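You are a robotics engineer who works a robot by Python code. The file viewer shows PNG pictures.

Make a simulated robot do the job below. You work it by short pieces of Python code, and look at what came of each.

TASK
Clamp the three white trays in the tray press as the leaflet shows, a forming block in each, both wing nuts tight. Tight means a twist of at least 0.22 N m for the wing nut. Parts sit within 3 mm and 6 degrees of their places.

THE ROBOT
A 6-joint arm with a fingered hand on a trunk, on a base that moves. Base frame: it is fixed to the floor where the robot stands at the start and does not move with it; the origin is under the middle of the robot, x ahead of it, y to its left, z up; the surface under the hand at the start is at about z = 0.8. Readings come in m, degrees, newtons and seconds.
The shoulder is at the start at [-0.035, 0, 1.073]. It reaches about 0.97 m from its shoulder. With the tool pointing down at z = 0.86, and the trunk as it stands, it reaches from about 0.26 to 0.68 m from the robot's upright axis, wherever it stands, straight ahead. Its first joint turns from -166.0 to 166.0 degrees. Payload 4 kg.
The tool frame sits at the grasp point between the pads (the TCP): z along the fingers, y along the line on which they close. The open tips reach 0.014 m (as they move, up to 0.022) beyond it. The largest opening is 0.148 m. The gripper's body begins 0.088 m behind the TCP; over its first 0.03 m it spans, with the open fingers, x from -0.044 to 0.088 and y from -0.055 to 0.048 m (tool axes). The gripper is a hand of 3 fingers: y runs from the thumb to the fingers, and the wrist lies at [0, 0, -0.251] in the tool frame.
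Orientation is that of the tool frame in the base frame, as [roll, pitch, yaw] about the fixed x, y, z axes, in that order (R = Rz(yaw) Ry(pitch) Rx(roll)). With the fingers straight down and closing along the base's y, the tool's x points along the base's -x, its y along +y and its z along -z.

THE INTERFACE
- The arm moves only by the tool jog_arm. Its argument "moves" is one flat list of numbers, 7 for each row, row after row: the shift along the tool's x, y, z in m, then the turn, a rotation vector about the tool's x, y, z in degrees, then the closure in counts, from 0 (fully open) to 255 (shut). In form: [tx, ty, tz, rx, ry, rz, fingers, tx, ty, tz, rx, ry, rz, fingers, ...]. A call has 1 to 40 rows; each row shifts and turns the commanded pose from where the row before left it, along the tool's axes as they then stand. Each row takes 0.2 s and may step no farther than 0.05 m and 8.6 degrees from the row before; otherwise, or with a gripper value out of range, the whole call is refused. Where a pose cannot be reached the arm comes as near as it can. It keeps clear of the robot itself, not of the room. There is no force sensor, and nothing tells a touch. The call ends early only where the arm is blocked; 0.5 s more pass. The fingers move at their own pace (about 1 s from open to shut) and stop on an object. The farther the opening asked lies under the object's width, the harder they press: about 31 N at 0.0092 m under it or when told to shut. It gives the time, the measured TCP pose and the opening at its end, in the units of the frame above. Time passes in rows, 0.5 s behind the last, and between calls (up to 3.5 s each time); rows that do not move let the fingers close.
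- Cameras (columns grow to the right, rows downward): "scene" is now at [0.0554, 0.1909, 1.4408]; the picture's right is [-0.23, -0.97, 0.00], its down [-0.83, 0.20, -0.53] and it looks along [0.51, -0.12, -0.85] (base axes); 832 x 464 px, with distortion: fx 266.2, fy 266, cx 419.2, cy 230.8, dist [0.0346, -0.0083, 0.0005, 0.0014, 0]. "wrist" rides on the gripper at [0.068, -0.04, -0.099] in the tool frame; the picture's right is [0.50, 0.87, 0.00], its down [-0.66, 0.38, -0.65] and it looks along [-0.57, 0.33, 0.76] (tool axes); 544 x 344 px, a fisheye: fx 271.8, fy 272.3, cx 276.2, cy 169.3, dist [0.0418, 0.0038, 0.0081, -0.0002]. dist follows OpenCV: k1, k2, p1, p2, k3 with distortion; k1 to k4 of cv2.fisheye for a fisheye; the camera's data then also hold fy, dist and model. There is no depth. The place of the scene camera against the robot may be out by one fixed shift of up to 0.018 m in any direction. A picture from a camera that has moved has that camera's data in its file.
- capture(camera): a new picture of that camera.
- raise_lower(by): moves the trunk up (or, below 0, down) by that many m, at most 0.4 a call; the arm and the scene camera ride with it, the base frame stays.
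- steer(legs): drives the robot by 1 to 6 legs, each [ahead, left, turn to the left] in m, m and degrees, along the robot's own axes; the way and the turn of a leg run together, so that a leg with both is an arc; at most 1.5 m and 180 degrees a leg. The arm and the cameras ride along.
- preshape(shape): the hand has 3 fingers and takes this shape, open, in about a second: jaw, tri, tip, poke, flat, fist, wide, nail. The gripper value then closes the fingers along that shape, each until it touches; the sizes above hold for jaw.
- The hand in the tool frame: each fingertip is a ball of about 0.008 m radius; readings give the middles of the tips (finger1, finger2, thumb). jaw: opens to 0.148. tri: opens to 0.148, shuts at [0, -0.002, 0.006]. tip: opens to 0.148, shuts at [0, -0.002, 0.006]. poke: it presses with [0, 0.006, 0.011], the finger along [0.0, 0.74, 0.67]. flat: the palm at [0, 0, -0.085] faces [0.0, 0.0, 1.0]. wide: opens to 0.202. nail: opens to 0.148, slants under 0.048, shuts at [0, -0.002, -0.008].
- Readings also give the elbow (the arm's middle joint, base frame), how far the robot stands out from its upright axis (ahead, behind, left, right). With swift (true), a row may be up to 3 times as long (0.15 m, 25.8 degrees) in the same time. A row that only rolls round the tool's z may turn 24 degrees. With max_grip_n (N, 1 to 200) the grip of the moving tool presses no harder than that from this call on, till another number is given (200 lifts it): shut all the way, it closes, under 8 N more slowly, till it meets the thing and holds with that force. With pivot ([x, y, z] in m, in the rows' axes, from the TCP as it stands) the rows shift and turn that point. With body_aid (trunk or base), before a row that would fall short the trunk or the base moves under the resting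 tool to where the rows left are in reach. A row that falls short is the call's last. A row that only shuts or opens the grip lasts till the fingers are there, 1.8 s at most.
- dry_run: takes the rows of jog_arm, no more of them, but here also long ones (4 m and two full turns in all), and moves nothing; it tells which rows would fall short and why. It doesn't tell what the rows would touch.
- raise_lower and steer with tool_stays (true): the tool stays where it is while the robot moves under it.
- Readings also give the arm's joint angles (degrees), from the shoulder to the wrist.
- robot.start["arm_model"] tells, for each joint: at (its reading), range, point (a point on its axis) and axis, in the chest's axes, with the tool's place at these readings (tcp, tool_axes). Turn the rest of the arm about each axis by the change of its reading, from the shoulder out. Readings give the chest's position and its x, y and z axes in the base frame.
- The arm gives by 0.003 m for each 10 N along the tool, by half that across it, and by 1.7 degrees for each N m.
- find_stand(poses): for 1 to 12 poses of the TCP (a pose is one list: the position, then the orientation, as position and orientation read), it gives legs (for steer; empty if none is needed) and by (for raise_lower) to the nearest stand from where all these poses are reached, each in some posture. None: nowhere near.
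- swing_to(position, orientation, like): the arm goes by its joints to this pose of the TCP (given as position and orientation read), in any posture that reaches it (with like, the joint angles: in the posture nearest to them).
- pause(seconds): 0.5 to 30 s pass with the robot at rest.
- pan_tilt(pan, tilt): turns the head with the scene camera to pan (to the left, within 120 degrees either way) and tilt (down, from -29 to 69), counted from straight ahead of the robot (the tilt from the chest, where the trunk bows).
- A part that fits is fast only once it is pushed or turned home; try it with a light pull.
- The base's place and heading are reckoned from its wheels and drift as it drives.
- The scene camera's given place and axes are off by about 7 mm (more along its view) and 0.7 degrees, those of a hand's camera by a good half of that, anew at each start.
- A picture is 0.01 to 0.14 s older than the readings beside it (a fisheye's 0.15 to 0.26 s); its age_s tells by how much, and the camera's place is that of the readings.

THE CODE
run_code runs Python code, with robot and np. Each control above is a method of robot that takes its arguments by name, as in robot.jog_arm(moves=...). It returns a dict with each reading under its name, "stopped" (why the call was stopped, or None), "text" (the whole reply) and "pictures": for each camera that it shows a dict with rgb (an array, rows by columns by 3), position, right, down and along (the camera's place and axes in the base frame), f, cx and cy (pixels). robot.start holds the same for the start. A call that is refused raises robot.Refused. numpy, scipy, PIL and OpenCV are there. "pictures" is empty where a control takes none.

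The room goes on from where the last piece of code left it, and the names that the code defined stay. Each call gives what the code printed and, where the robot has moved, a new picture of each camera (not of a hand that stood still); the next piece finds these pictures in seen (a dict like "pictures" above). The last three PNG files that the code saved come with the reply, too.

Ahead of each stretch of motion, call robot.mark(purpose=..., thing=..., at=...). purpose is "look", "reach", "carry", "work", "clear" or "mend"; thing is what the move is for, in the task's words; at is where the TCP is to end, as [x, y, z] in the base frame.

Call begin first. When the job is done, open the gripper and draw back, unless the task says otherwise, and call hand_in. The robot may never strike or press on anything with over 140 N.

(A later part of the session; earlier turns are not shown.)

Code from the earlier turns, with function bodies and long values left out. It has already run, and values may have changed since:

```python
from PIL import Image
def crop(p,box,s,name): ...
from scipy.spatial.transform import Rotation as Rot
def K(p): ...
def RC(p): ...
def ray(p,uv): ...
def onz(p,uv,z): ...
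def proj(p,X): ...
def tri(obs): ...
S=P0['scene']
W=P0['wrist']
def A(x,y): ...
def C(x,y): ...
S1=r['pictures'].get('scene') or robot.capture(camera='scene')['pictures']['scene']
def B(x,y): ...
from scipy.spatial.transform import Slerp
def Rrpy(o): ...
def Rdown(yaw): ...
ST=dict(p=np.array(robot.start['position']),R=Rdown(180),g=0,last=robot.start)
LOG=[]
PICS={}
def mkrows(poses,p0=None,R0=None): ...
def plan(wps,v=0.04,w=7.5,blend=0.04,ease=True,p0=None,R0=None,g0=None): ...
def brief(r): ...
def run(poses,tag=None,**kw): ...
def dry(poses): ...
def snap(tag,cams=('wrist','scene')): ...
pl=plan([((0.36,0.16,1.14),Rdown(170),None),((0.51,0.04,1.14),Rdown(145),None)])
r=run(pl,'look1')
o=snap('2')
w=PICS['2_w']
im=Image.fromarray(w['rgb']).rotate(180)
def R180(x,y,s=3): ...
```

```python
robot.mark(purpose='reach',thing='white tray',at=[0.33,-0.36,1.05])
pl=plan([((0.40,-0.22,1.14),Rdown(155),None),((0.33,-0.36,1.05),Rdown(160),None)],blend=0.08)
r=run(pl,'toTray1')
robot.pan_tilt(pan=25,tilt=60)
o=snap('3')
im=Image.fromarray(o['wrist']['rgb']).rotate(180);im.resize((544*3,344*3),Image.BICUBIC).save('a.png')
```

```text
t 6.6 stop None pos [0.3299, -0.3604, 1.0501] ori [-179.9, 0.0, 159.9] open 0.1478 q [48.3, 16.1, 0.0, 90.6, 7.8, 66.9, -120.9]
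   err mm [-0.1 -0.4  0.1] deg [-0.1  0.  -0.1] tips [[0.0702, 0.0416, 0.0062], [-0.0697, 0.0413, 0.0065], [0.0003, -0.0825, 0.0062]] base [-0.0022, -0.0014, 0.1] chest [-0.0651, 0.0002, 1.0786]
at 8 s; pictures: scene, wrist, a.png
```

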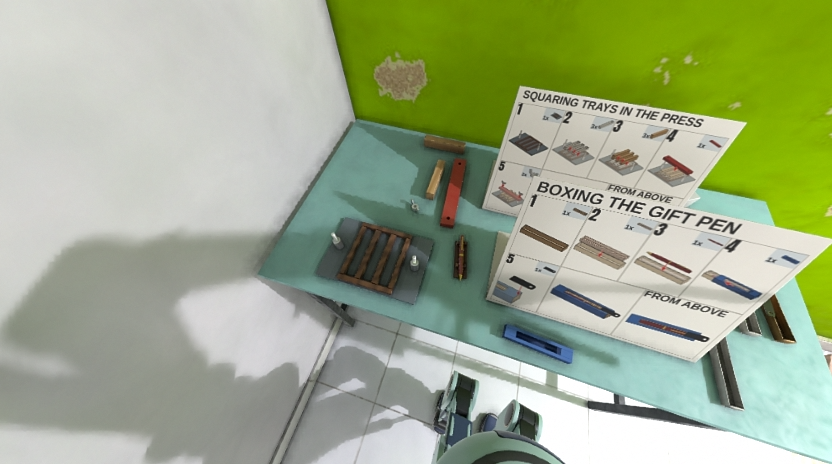

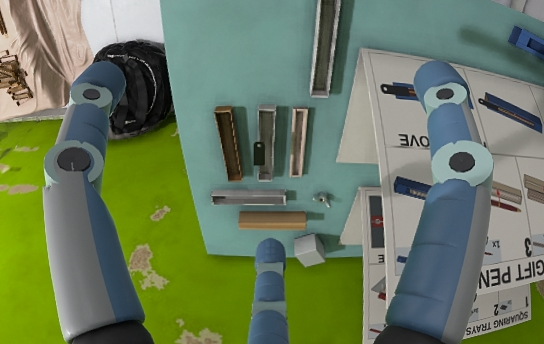

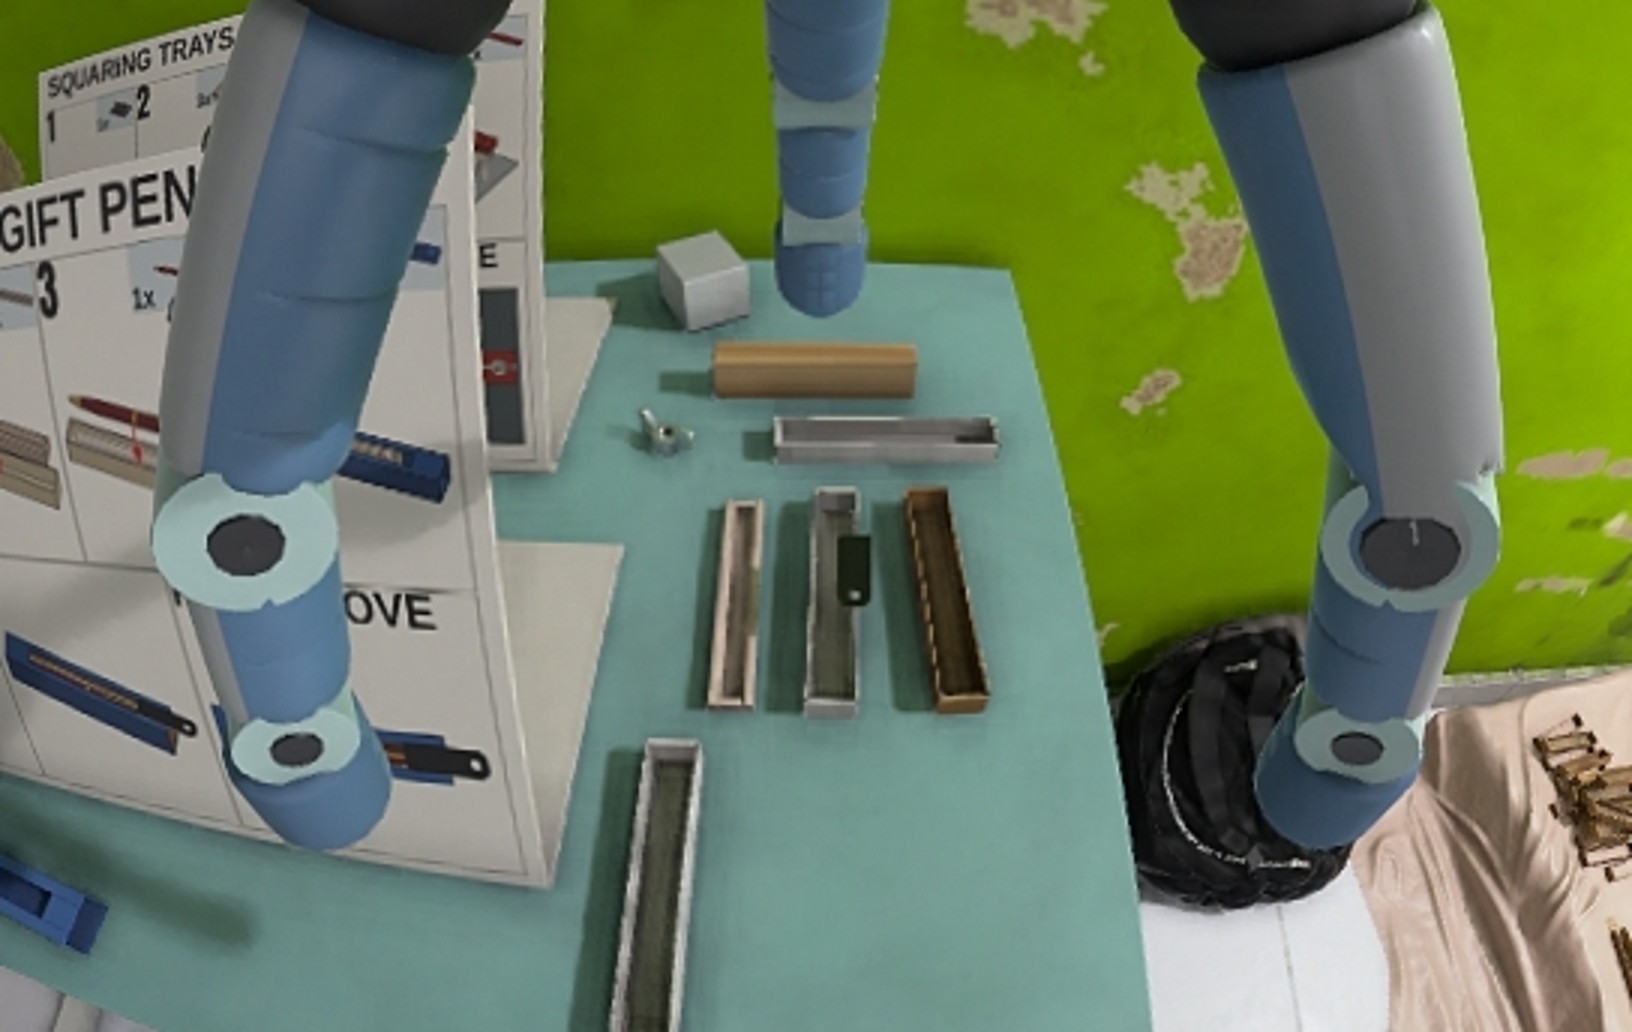

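```python
def zoom(p,box,s,name,rot=False,gain=1.0,grid=0,marks=None,lines=None):
    from PIL import ImageDraw
    a=np.clip(255*(p['rgb']/255.)**(1/gain),0,255).astype(np.uint8)
    im=Image.fromarray(a).crop(box);im=im.resize((int(im.width*s),int(im.height*s)),Image.BICUBIC)
    d=ImageDraw.Draw(im)
    T=lambda u,v:((u-box[0]+.5)*s,(v-box[1]+.5)*s)
    if grid:
        for u in range((box[0]//grid+1)*grid,box[2],grid):
            x=T(u,0)[0];d.line([(x,0),(x,8)],fill=(255,255,0));d.text((x+2,8),str(u),fill=(255,255,0))
        for v in range((box[1]//grid+1)*grid,box[3],grid):
            y=T(0,v)[1];d.line([(0,y),(8,y)],fill=(255,255,0));d.text((10,y-4),str(v),fill=(255,255,0))
    if marks is not None:
        for u,v in np.array(marks).reshape(-1,2):
            x,y=T(u,v);d.line([(x-5,y),(x+5,y)],fill=(255,0,255));d.line([(x,y-5),(x,y+5)],fill=(255,0,255))
    if lines is not None:
        for L in lines:
            d.line([T(u,v) for u,v in np.array(L).reshape(-1,2)],fill=(255,0,255))
    if rot: im=im.rotate(180)
    im.save(name)
zoom(PICS['3_w'],(200,90,350,240),8,'a.png',gain=1.3,grid=10)
zoom(PICS['2_w'],(20,35,120,135),10,'b.png',gain=1.3,grid=10)
zoom(PICS['3_s'],(690,270,832,430),7,'c.png',gain=1.3,grid=10)
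```

```text
at 8 s; pictures: a.png, b.png, c.png
```

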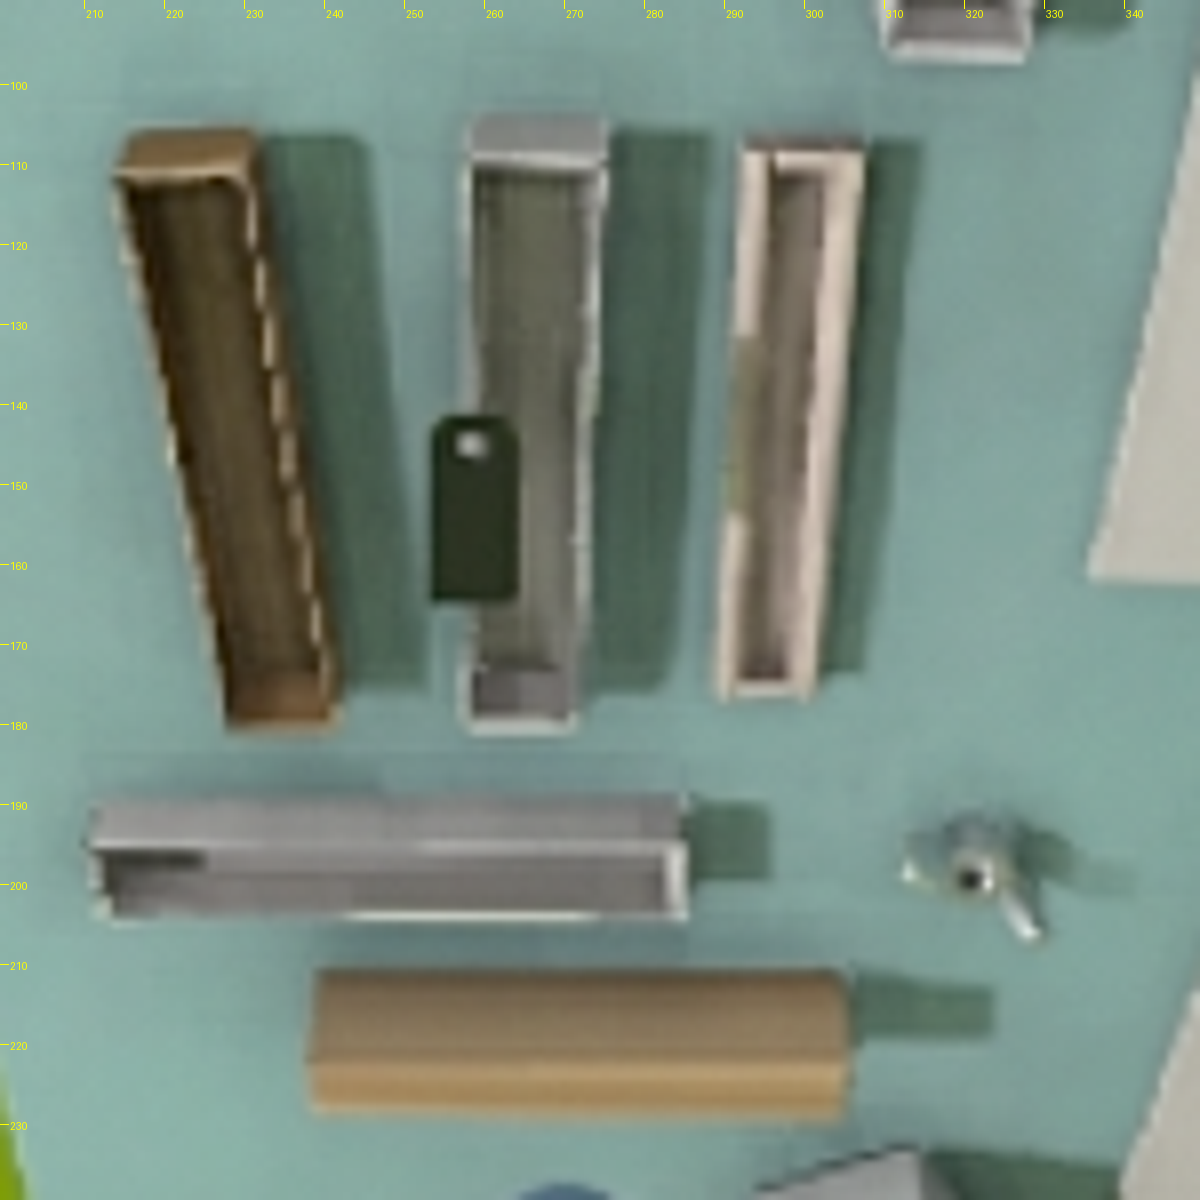

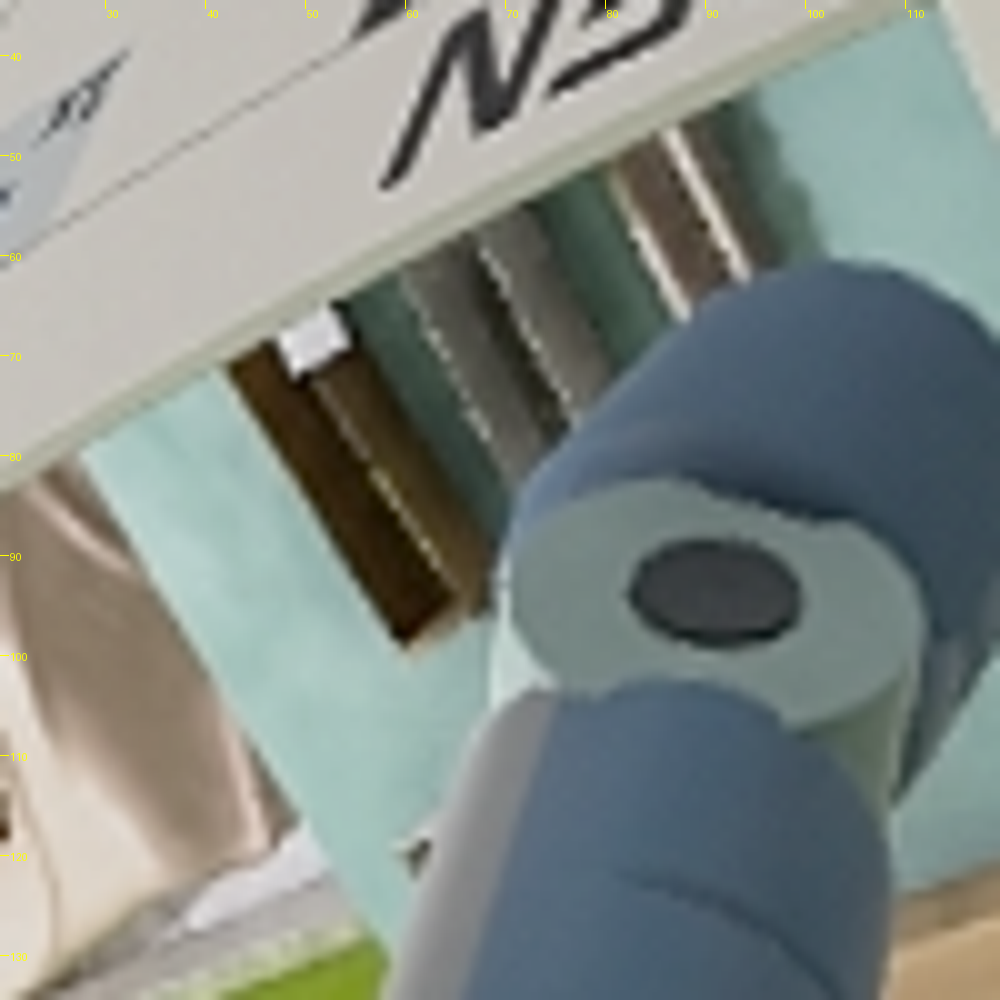

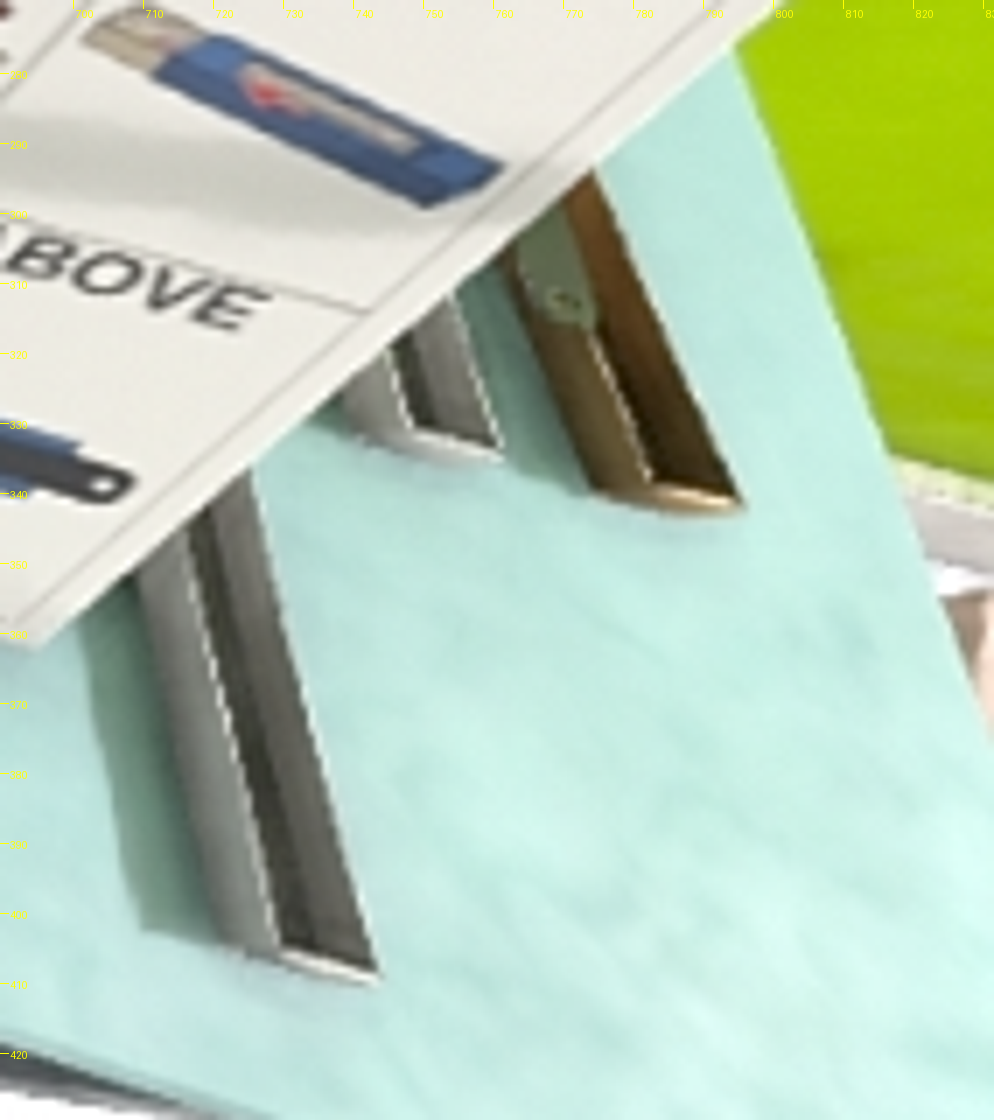

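```python
w3=PICS['3_w'];s3=PICS['3_s'];w2=PICS['2_w']
print('tab hole',tri([(w3,(258.3,144.8)),(s3,(768.5,312.5))]))
print('tab far corner A',tri([(w3,(264,164.3)),(w2,(54.5,69))]))
print('tab far corner B',tri([(w3,(253.5,164.5)),(w2,(49,72))]))
print('brown far outer corner',tri([(w3,(227.8,180.5)),(w2,(60,99.5))]))
print('brown near outer corner',tri([(w3,(213.8,111.3)),(s3,(794.3,342.5))]))
print('tray2 near outer corner',tri([(w3,(257.5,109.5)),(s3,(760,335))]))
print('nut2',tri([(w3,(320.7,199)),(w2,R180(1235,747))]))
zoom(w2,(95,70,165,150),12,'a.png',gain=1.3,grid=10)
zoom(w3,(280,0,380,110),9,'b.png',gain=1.3,grid=10)
zoom(s3,(305,125,485,315),6,'c.png',gain=1.3,grid=10)
```

```text
tab hole (array([ 0.4784, -0.3598,  0.8454]), [0.0083, 0.0083])
tab far corner A (array([ 0.5  , -0.348,  0.848]), [0.0008, 0.0008])
tab far corner B (array([ 0.5019, -0.363 ,  0.8492]), [0.0007, 0.0007])
brown far outer corner (array([ 0.5685, -0.4002,  0.8188]), [0.0001, 0.0001])
brown near outer corner (array([ 0.4499, -0.428 ,  0.8178]), [0.0076, 0.0076])
tray2 near outer corner (array([ 0.4379, -0.3673,  0.8172]), [0.0074, 0.0074])
nut2 (array([ 0.5917, -0.2316,  0.8134]), [0.0003, 0.0003])
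at 8 s; pictures: a.png, b.png, c.png
```

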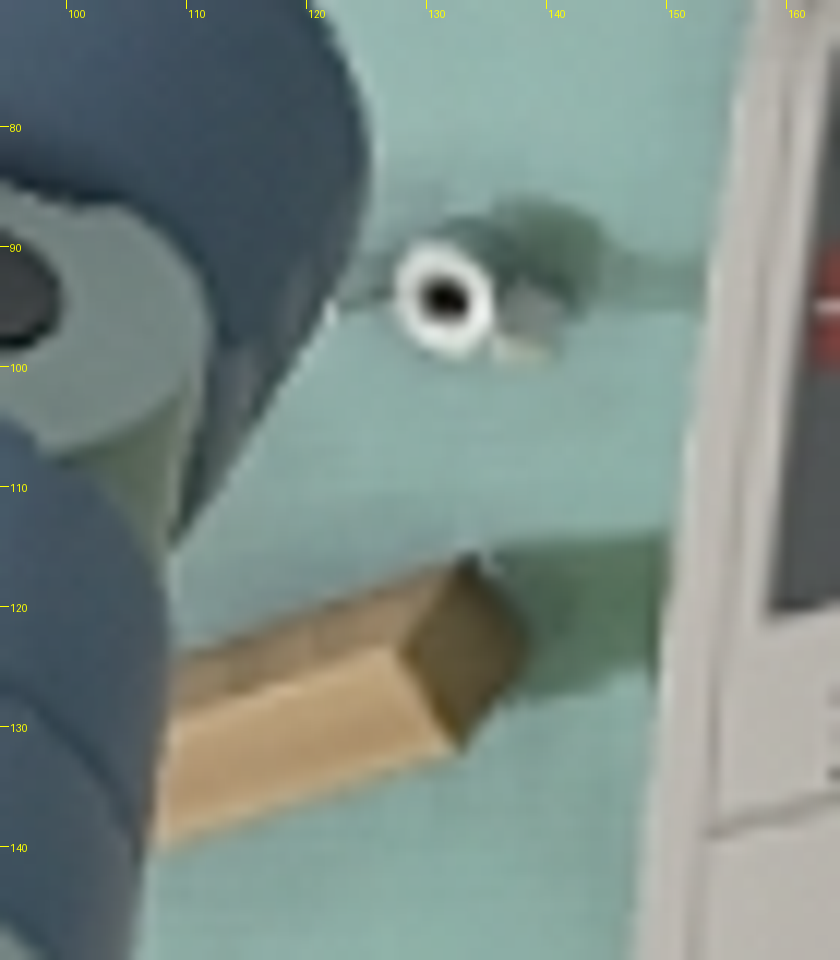

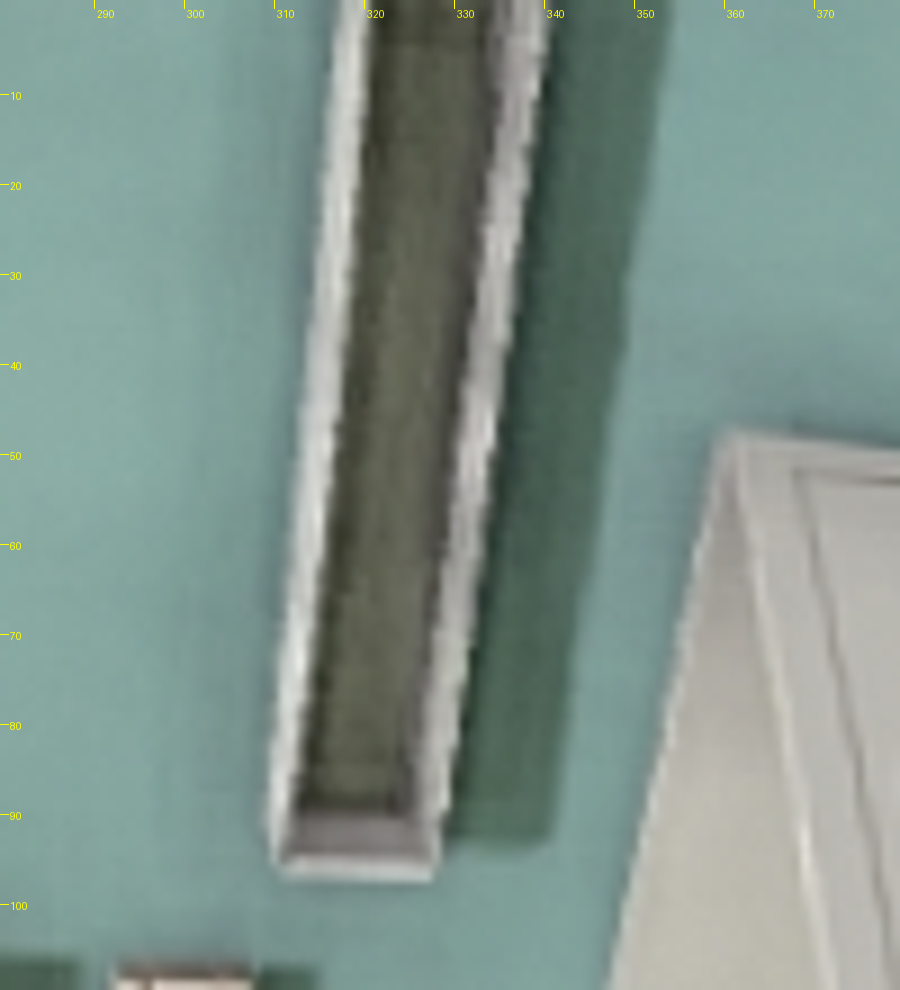

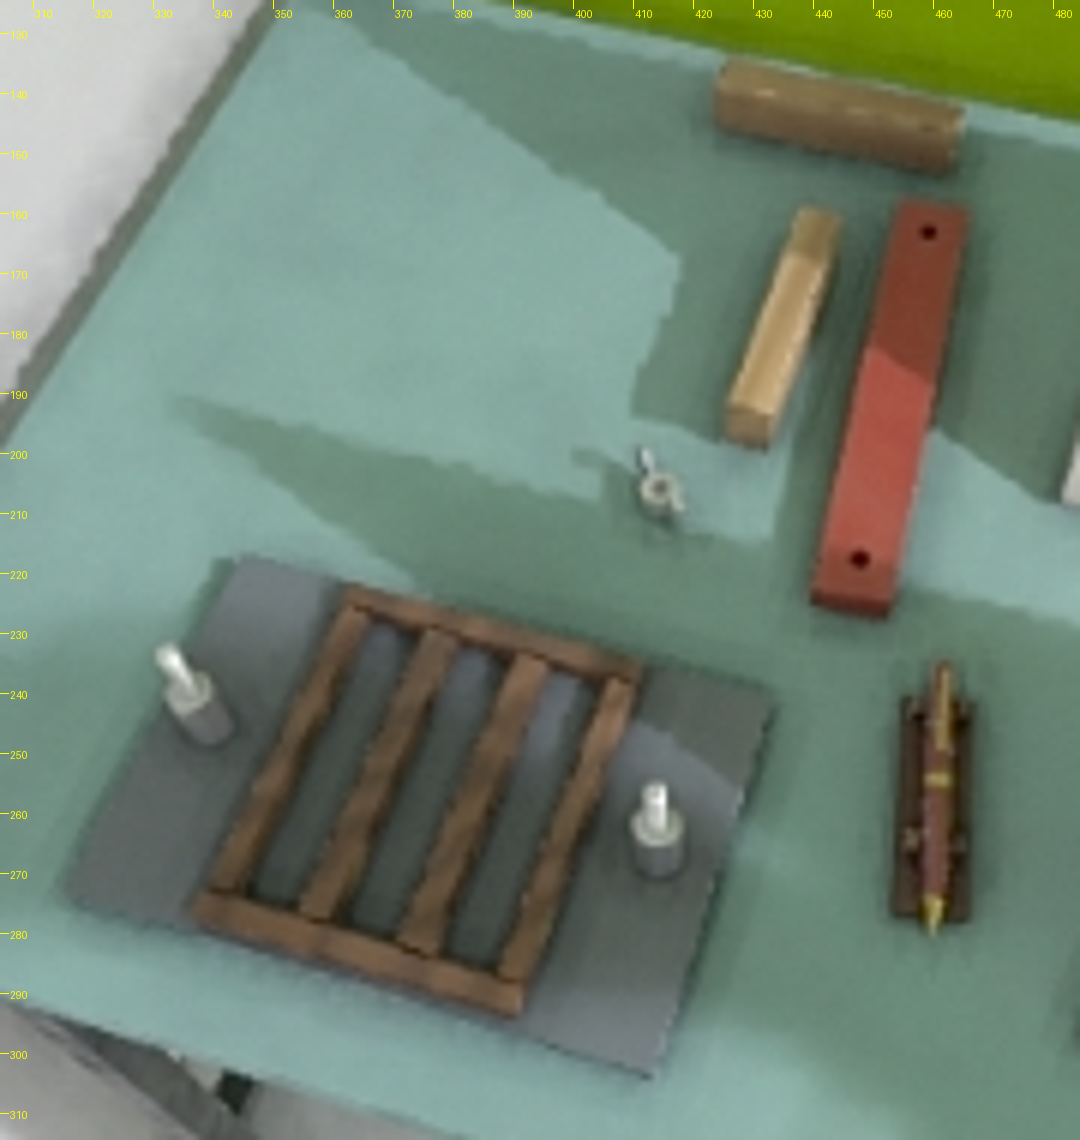

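```python
zoom(w3,(190,220,370,290),8,'a.png',gain=1.3,grid=10)
zoom(w2,(90,10,190,200),6,'b.png',gain=1.3,grid=10)
zoom(W,(235,10,440,260),5,'c.png',gain=1.4,grid=10)
print('tabFR',tri([(w3,R180(1008,270)),(w2,R180(1322,455))]))
print('block corner bottom near-left',tri([(w3,(305,210.5)),(w2,(133.5,115.7))]))
print('block corner top near-left',tri([(w3,(306,222)),(w2,(127.3,123.5))]))
print('block corner top far-left',tri([(w3,(305,228.5)),(w2,(133,132))]))
print('stand corner',tri([(w3,(335.5,161.7)),(w2,R180(1270,880))]))
for n,uv in dict(t2a=(257.5,109.5),t2b=(275.5,110),t2c=(271.8,181),t2d=(257.3,181),t3a=(210.5,195),t3b=(285.5,194.5),t3c=(285.5,204.3),t3d=(211.5,204),t1a=(309.8,96.5),t1b=(328.2,97.3),t1c=(316.8,0),t1d=(341,0)).items(): print(n,onz(w3,uv,0.818))
for n,uv in dict(t2ba=(258.5,103.7),t2bb=(275.3,104),t3ba=(211,189),t3bb=(285,189)).items(): print(n,onz(w3,uv,0.80))
```

```text
tabFR (array([ 0.8379, -0.4415,  0.8045]), [0.001, 0.001])
block corner bottom near-left (array([ 0.638 , -0.2496,  0.8055]), [0.0016, 0.0016])
block corner top near-left (array([ 0.6381, -0.2499,  0.834 ]), [0.0016, 0.0016])
block corner top far-left (array([ 0.6586, -0.2463,  0.8332]), [0.0013, 0.0013])
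stand corner (array([ 0.5087, -0.229 ,  0.8059]), [0.0003, 0.0003])
t2a [ 0.4291 -0.368   0.818 ]
t2b [ 0.4258 -0.3436  0.818 ]
t2c [ 0.5575 -0.3271  0.818 ]
t2d [ 0.5617 -0.351   0.818 ]
t3a [ 0.6105 -0.4295  0.818 ]
t3b [ 0.5855 -0.2983  0.818 ]
t3c [ 0.6107 -0.2933  0.818 ]
t3d [ 0.6345 -0.4276  0.818 ]
t1a [ 0.3973 -0.3021  0.818 ]
t1b [ 0.3936 -0.2774  0.818 ]
t1c [ 0.2737 -0.3224  0.818 ]
t1d [ 0.2671 -0.2951  0.818 ]
t2ba [ 0.4293 -0.3676  0.8   ]
t2bb [ 0.4258 -0.3439  0.8   ]
t3ba [ 0.6137 -0.4317  0.8   ]
t3bb [ 0.5898 -0.2979  0.8   ]
at 8 s; pictures: a.png, b.png, c.png
```

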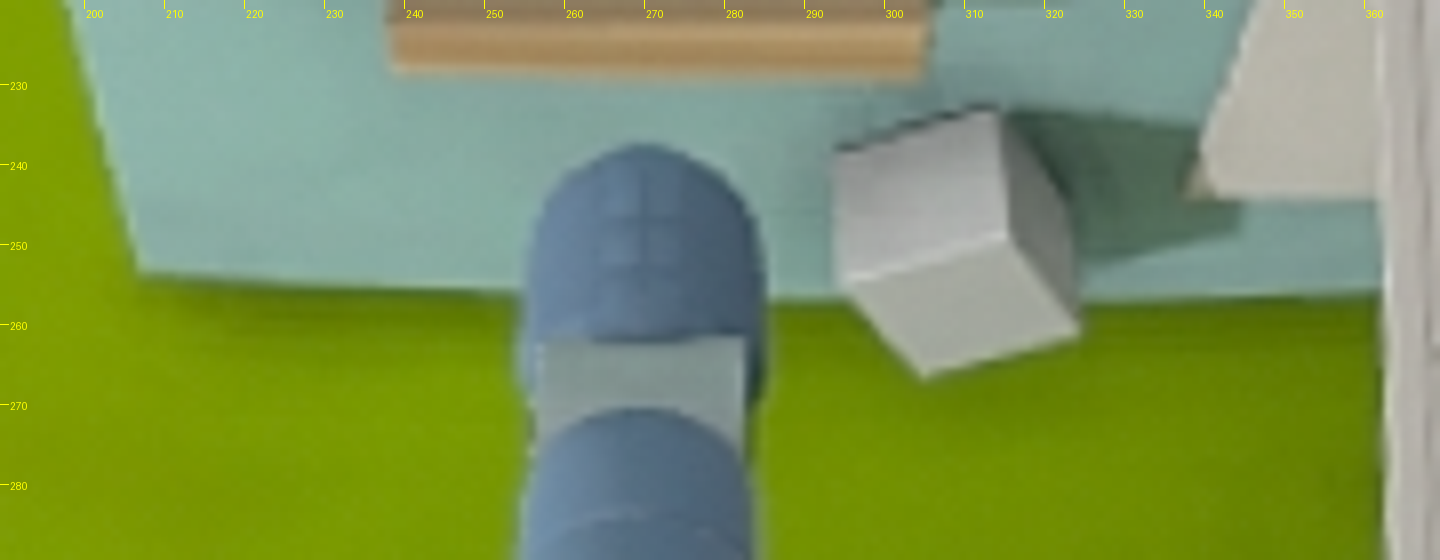

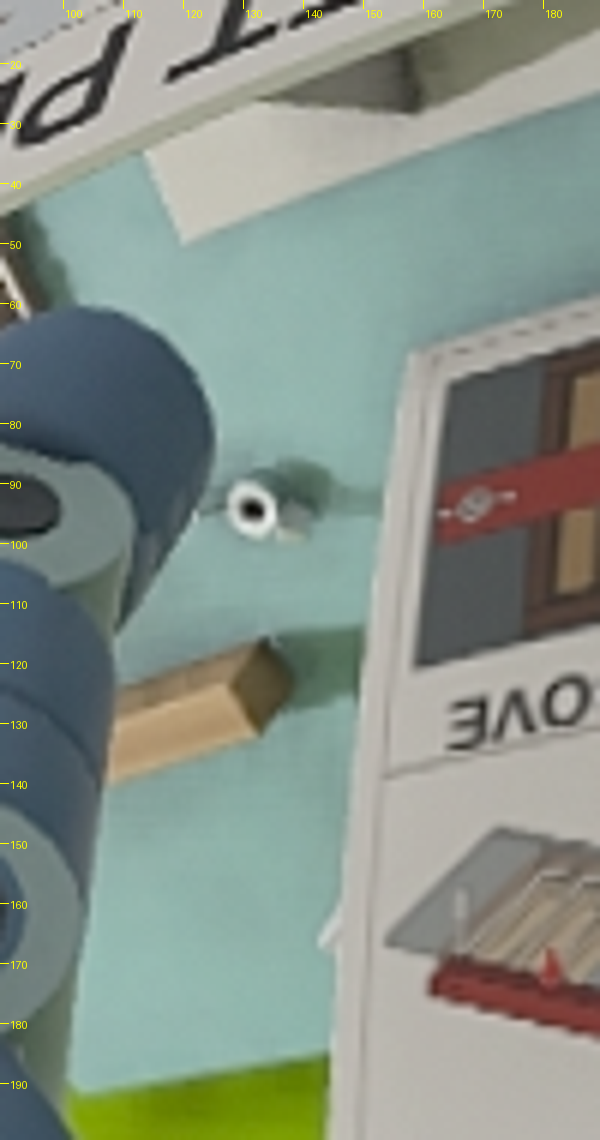

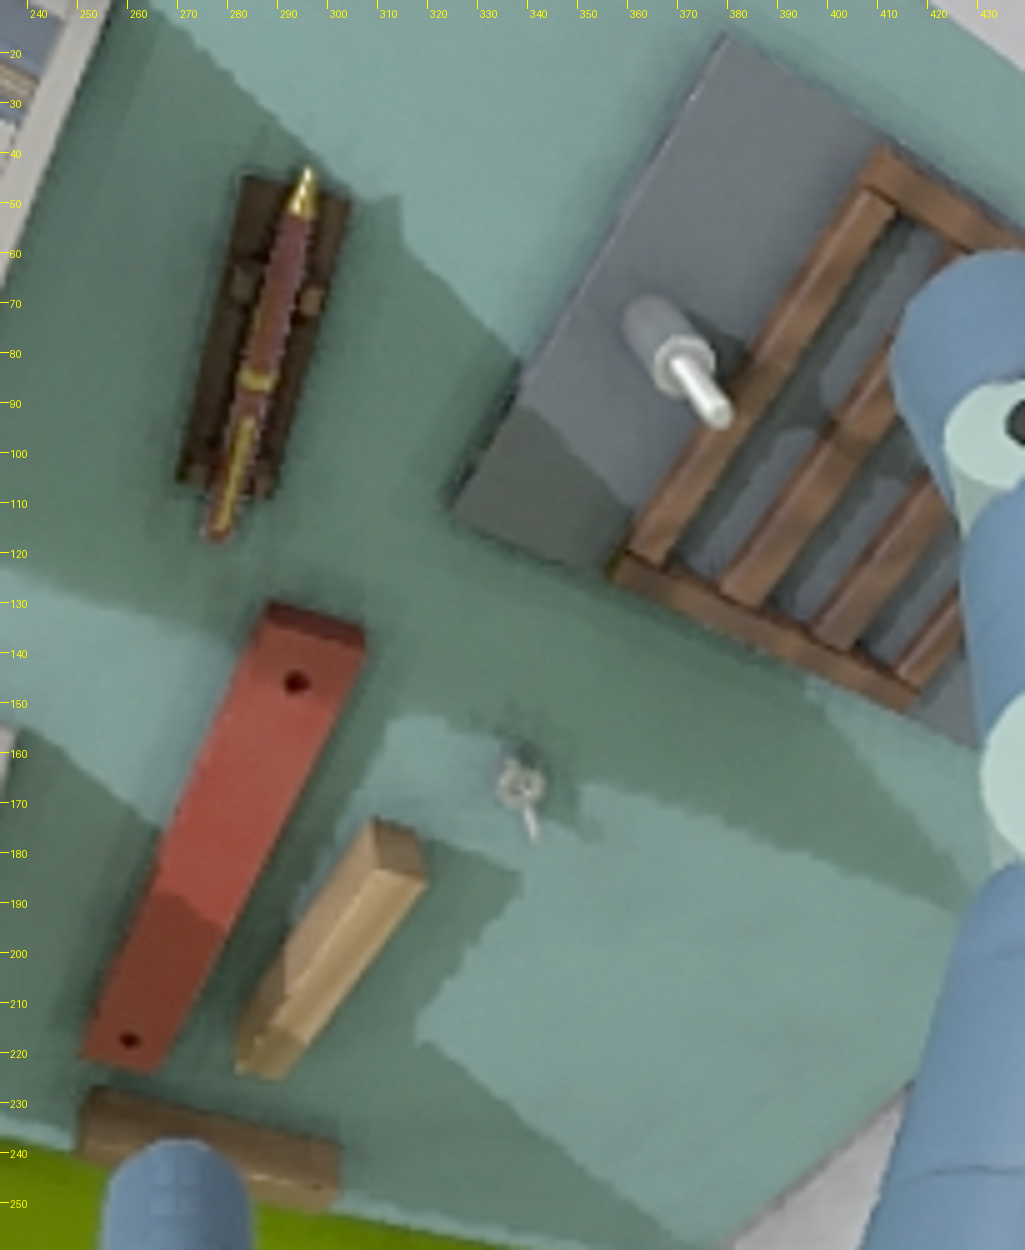

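```python
zoom(S,(200,160,400,400),5.5,'a.png',gain=1.3,grid=10)
zoom(PICS['2_s'],(85,225,345,464),4.6,'b.png',gain=1.3,grid=10)
zoom(w2,(385,0,520,140),8,'c.png',gain=1.4,grid=10)
```

```text
at 8 s; pictures: a.png, b.png, c.png
```

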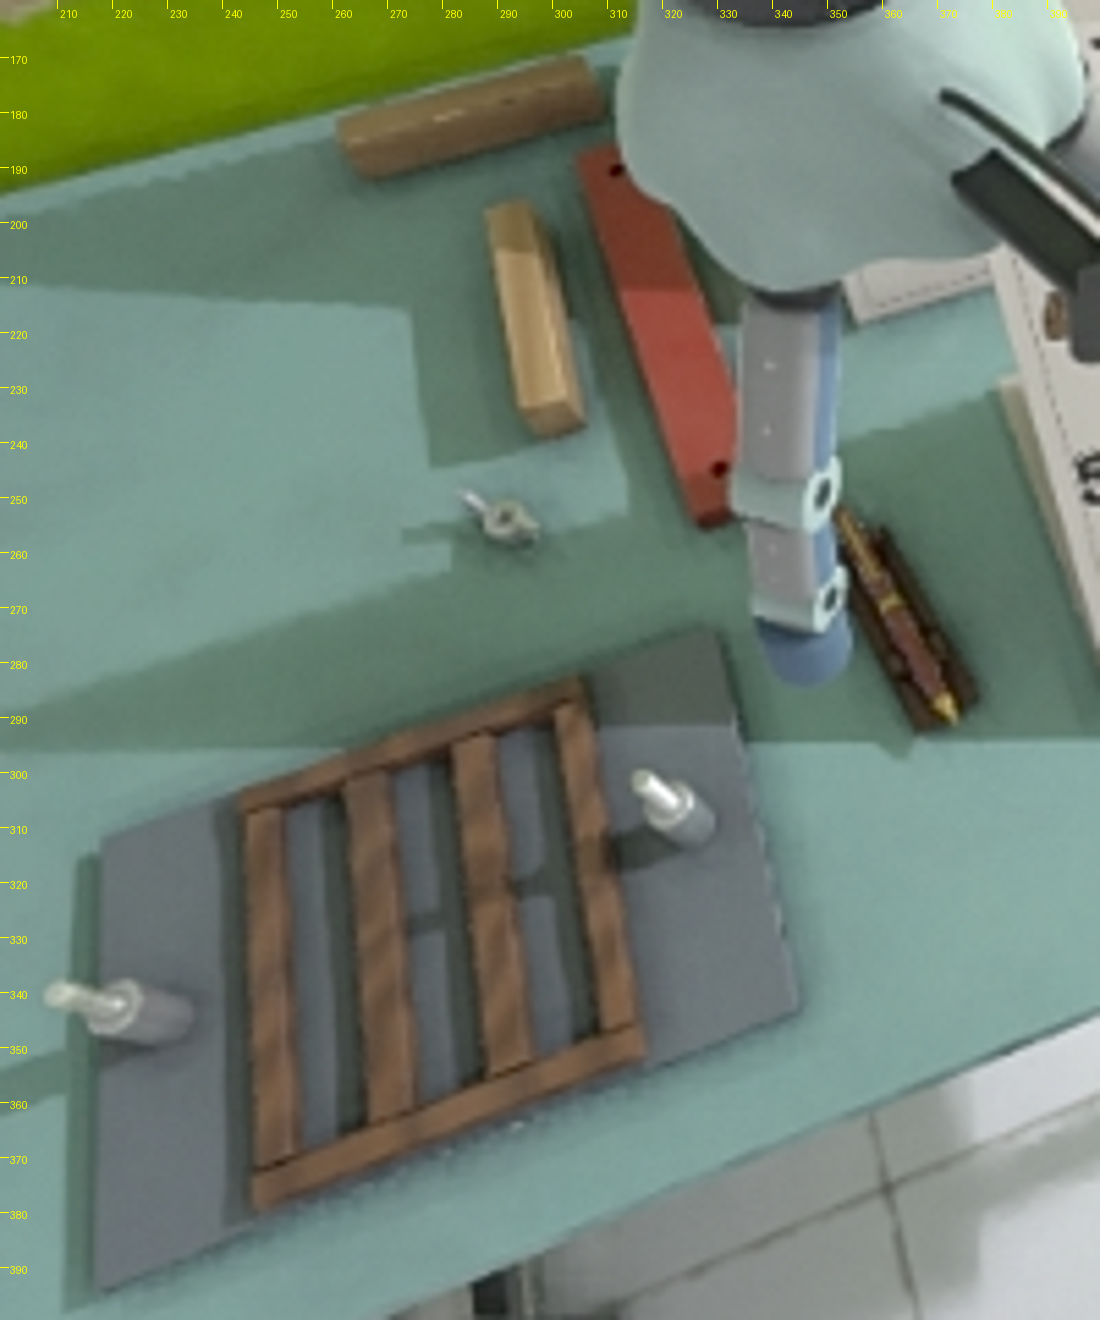

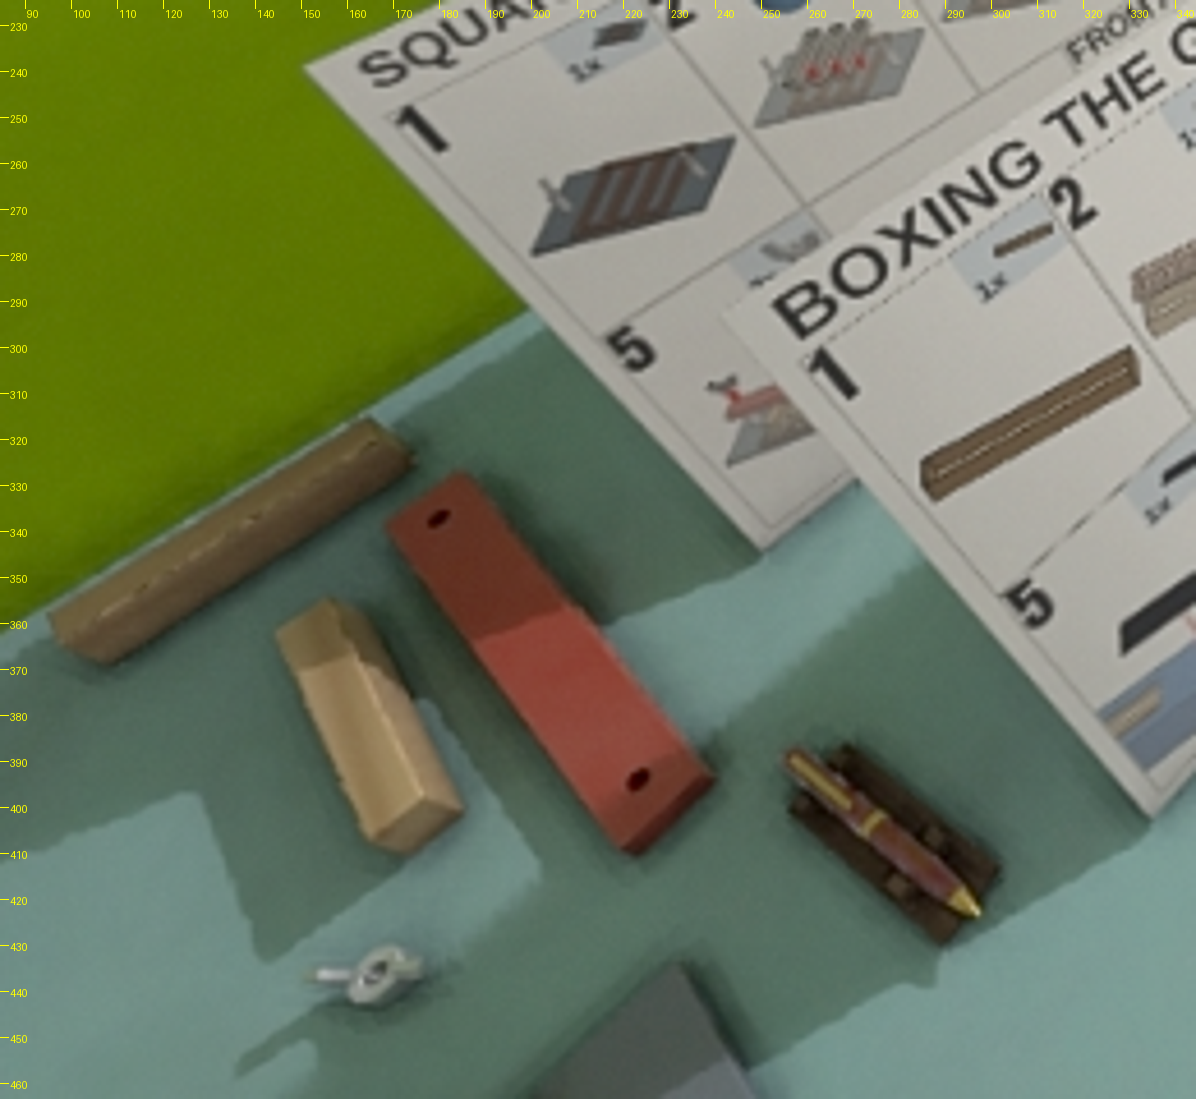

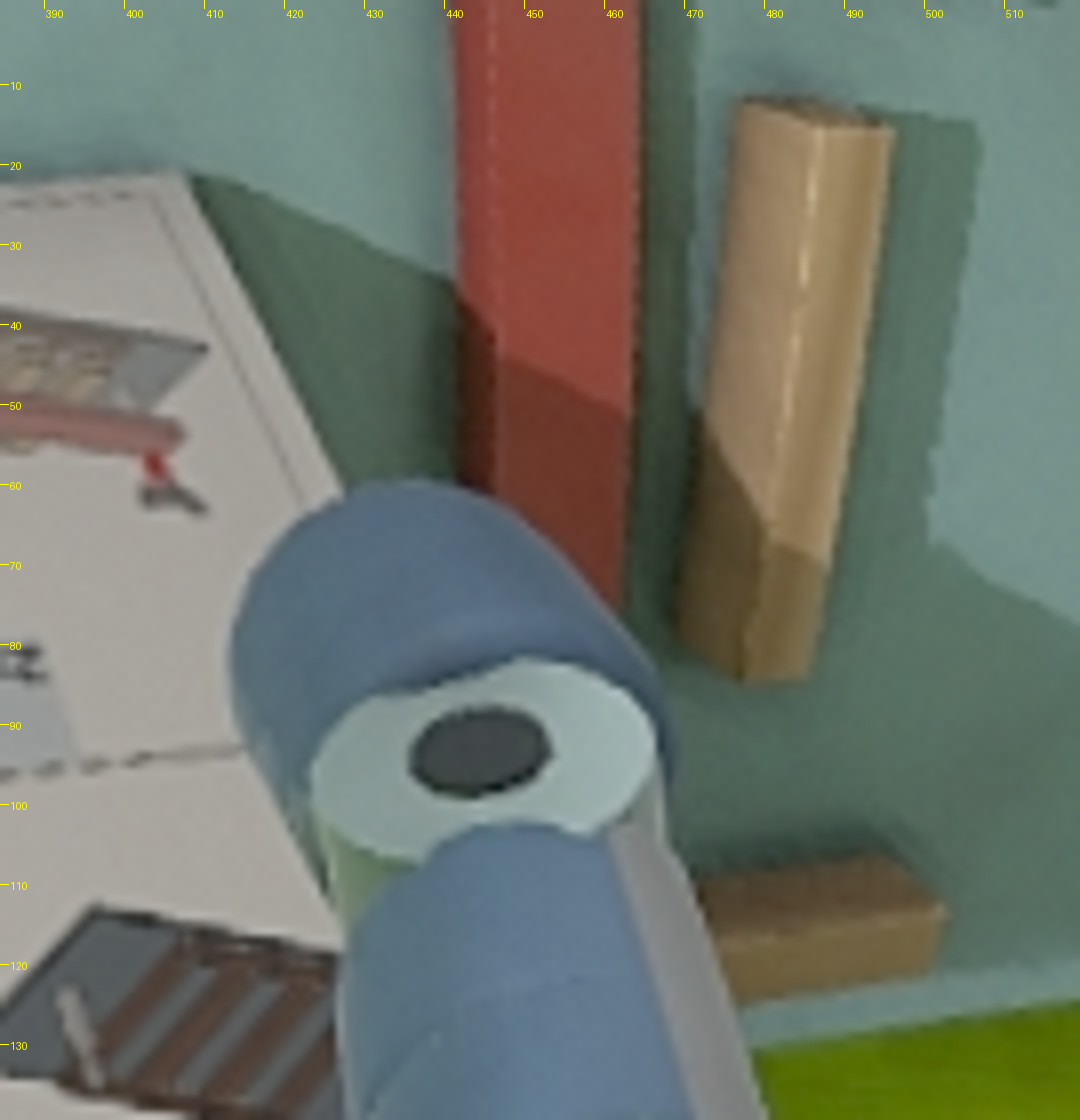

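```python
zoom(s3,(475,75,832,375),4,'a.png',gain=1.0,grid=10)
zoom(w2,(135,10,440,265),4.5,'b.png',gain=1.3,grid=10)
zoom(w3,(330,15,544,344),4,'c.png',gain=1.3,grid=10)
```

```text
at 8 s; pictures: a.png, b.png, c.png
```

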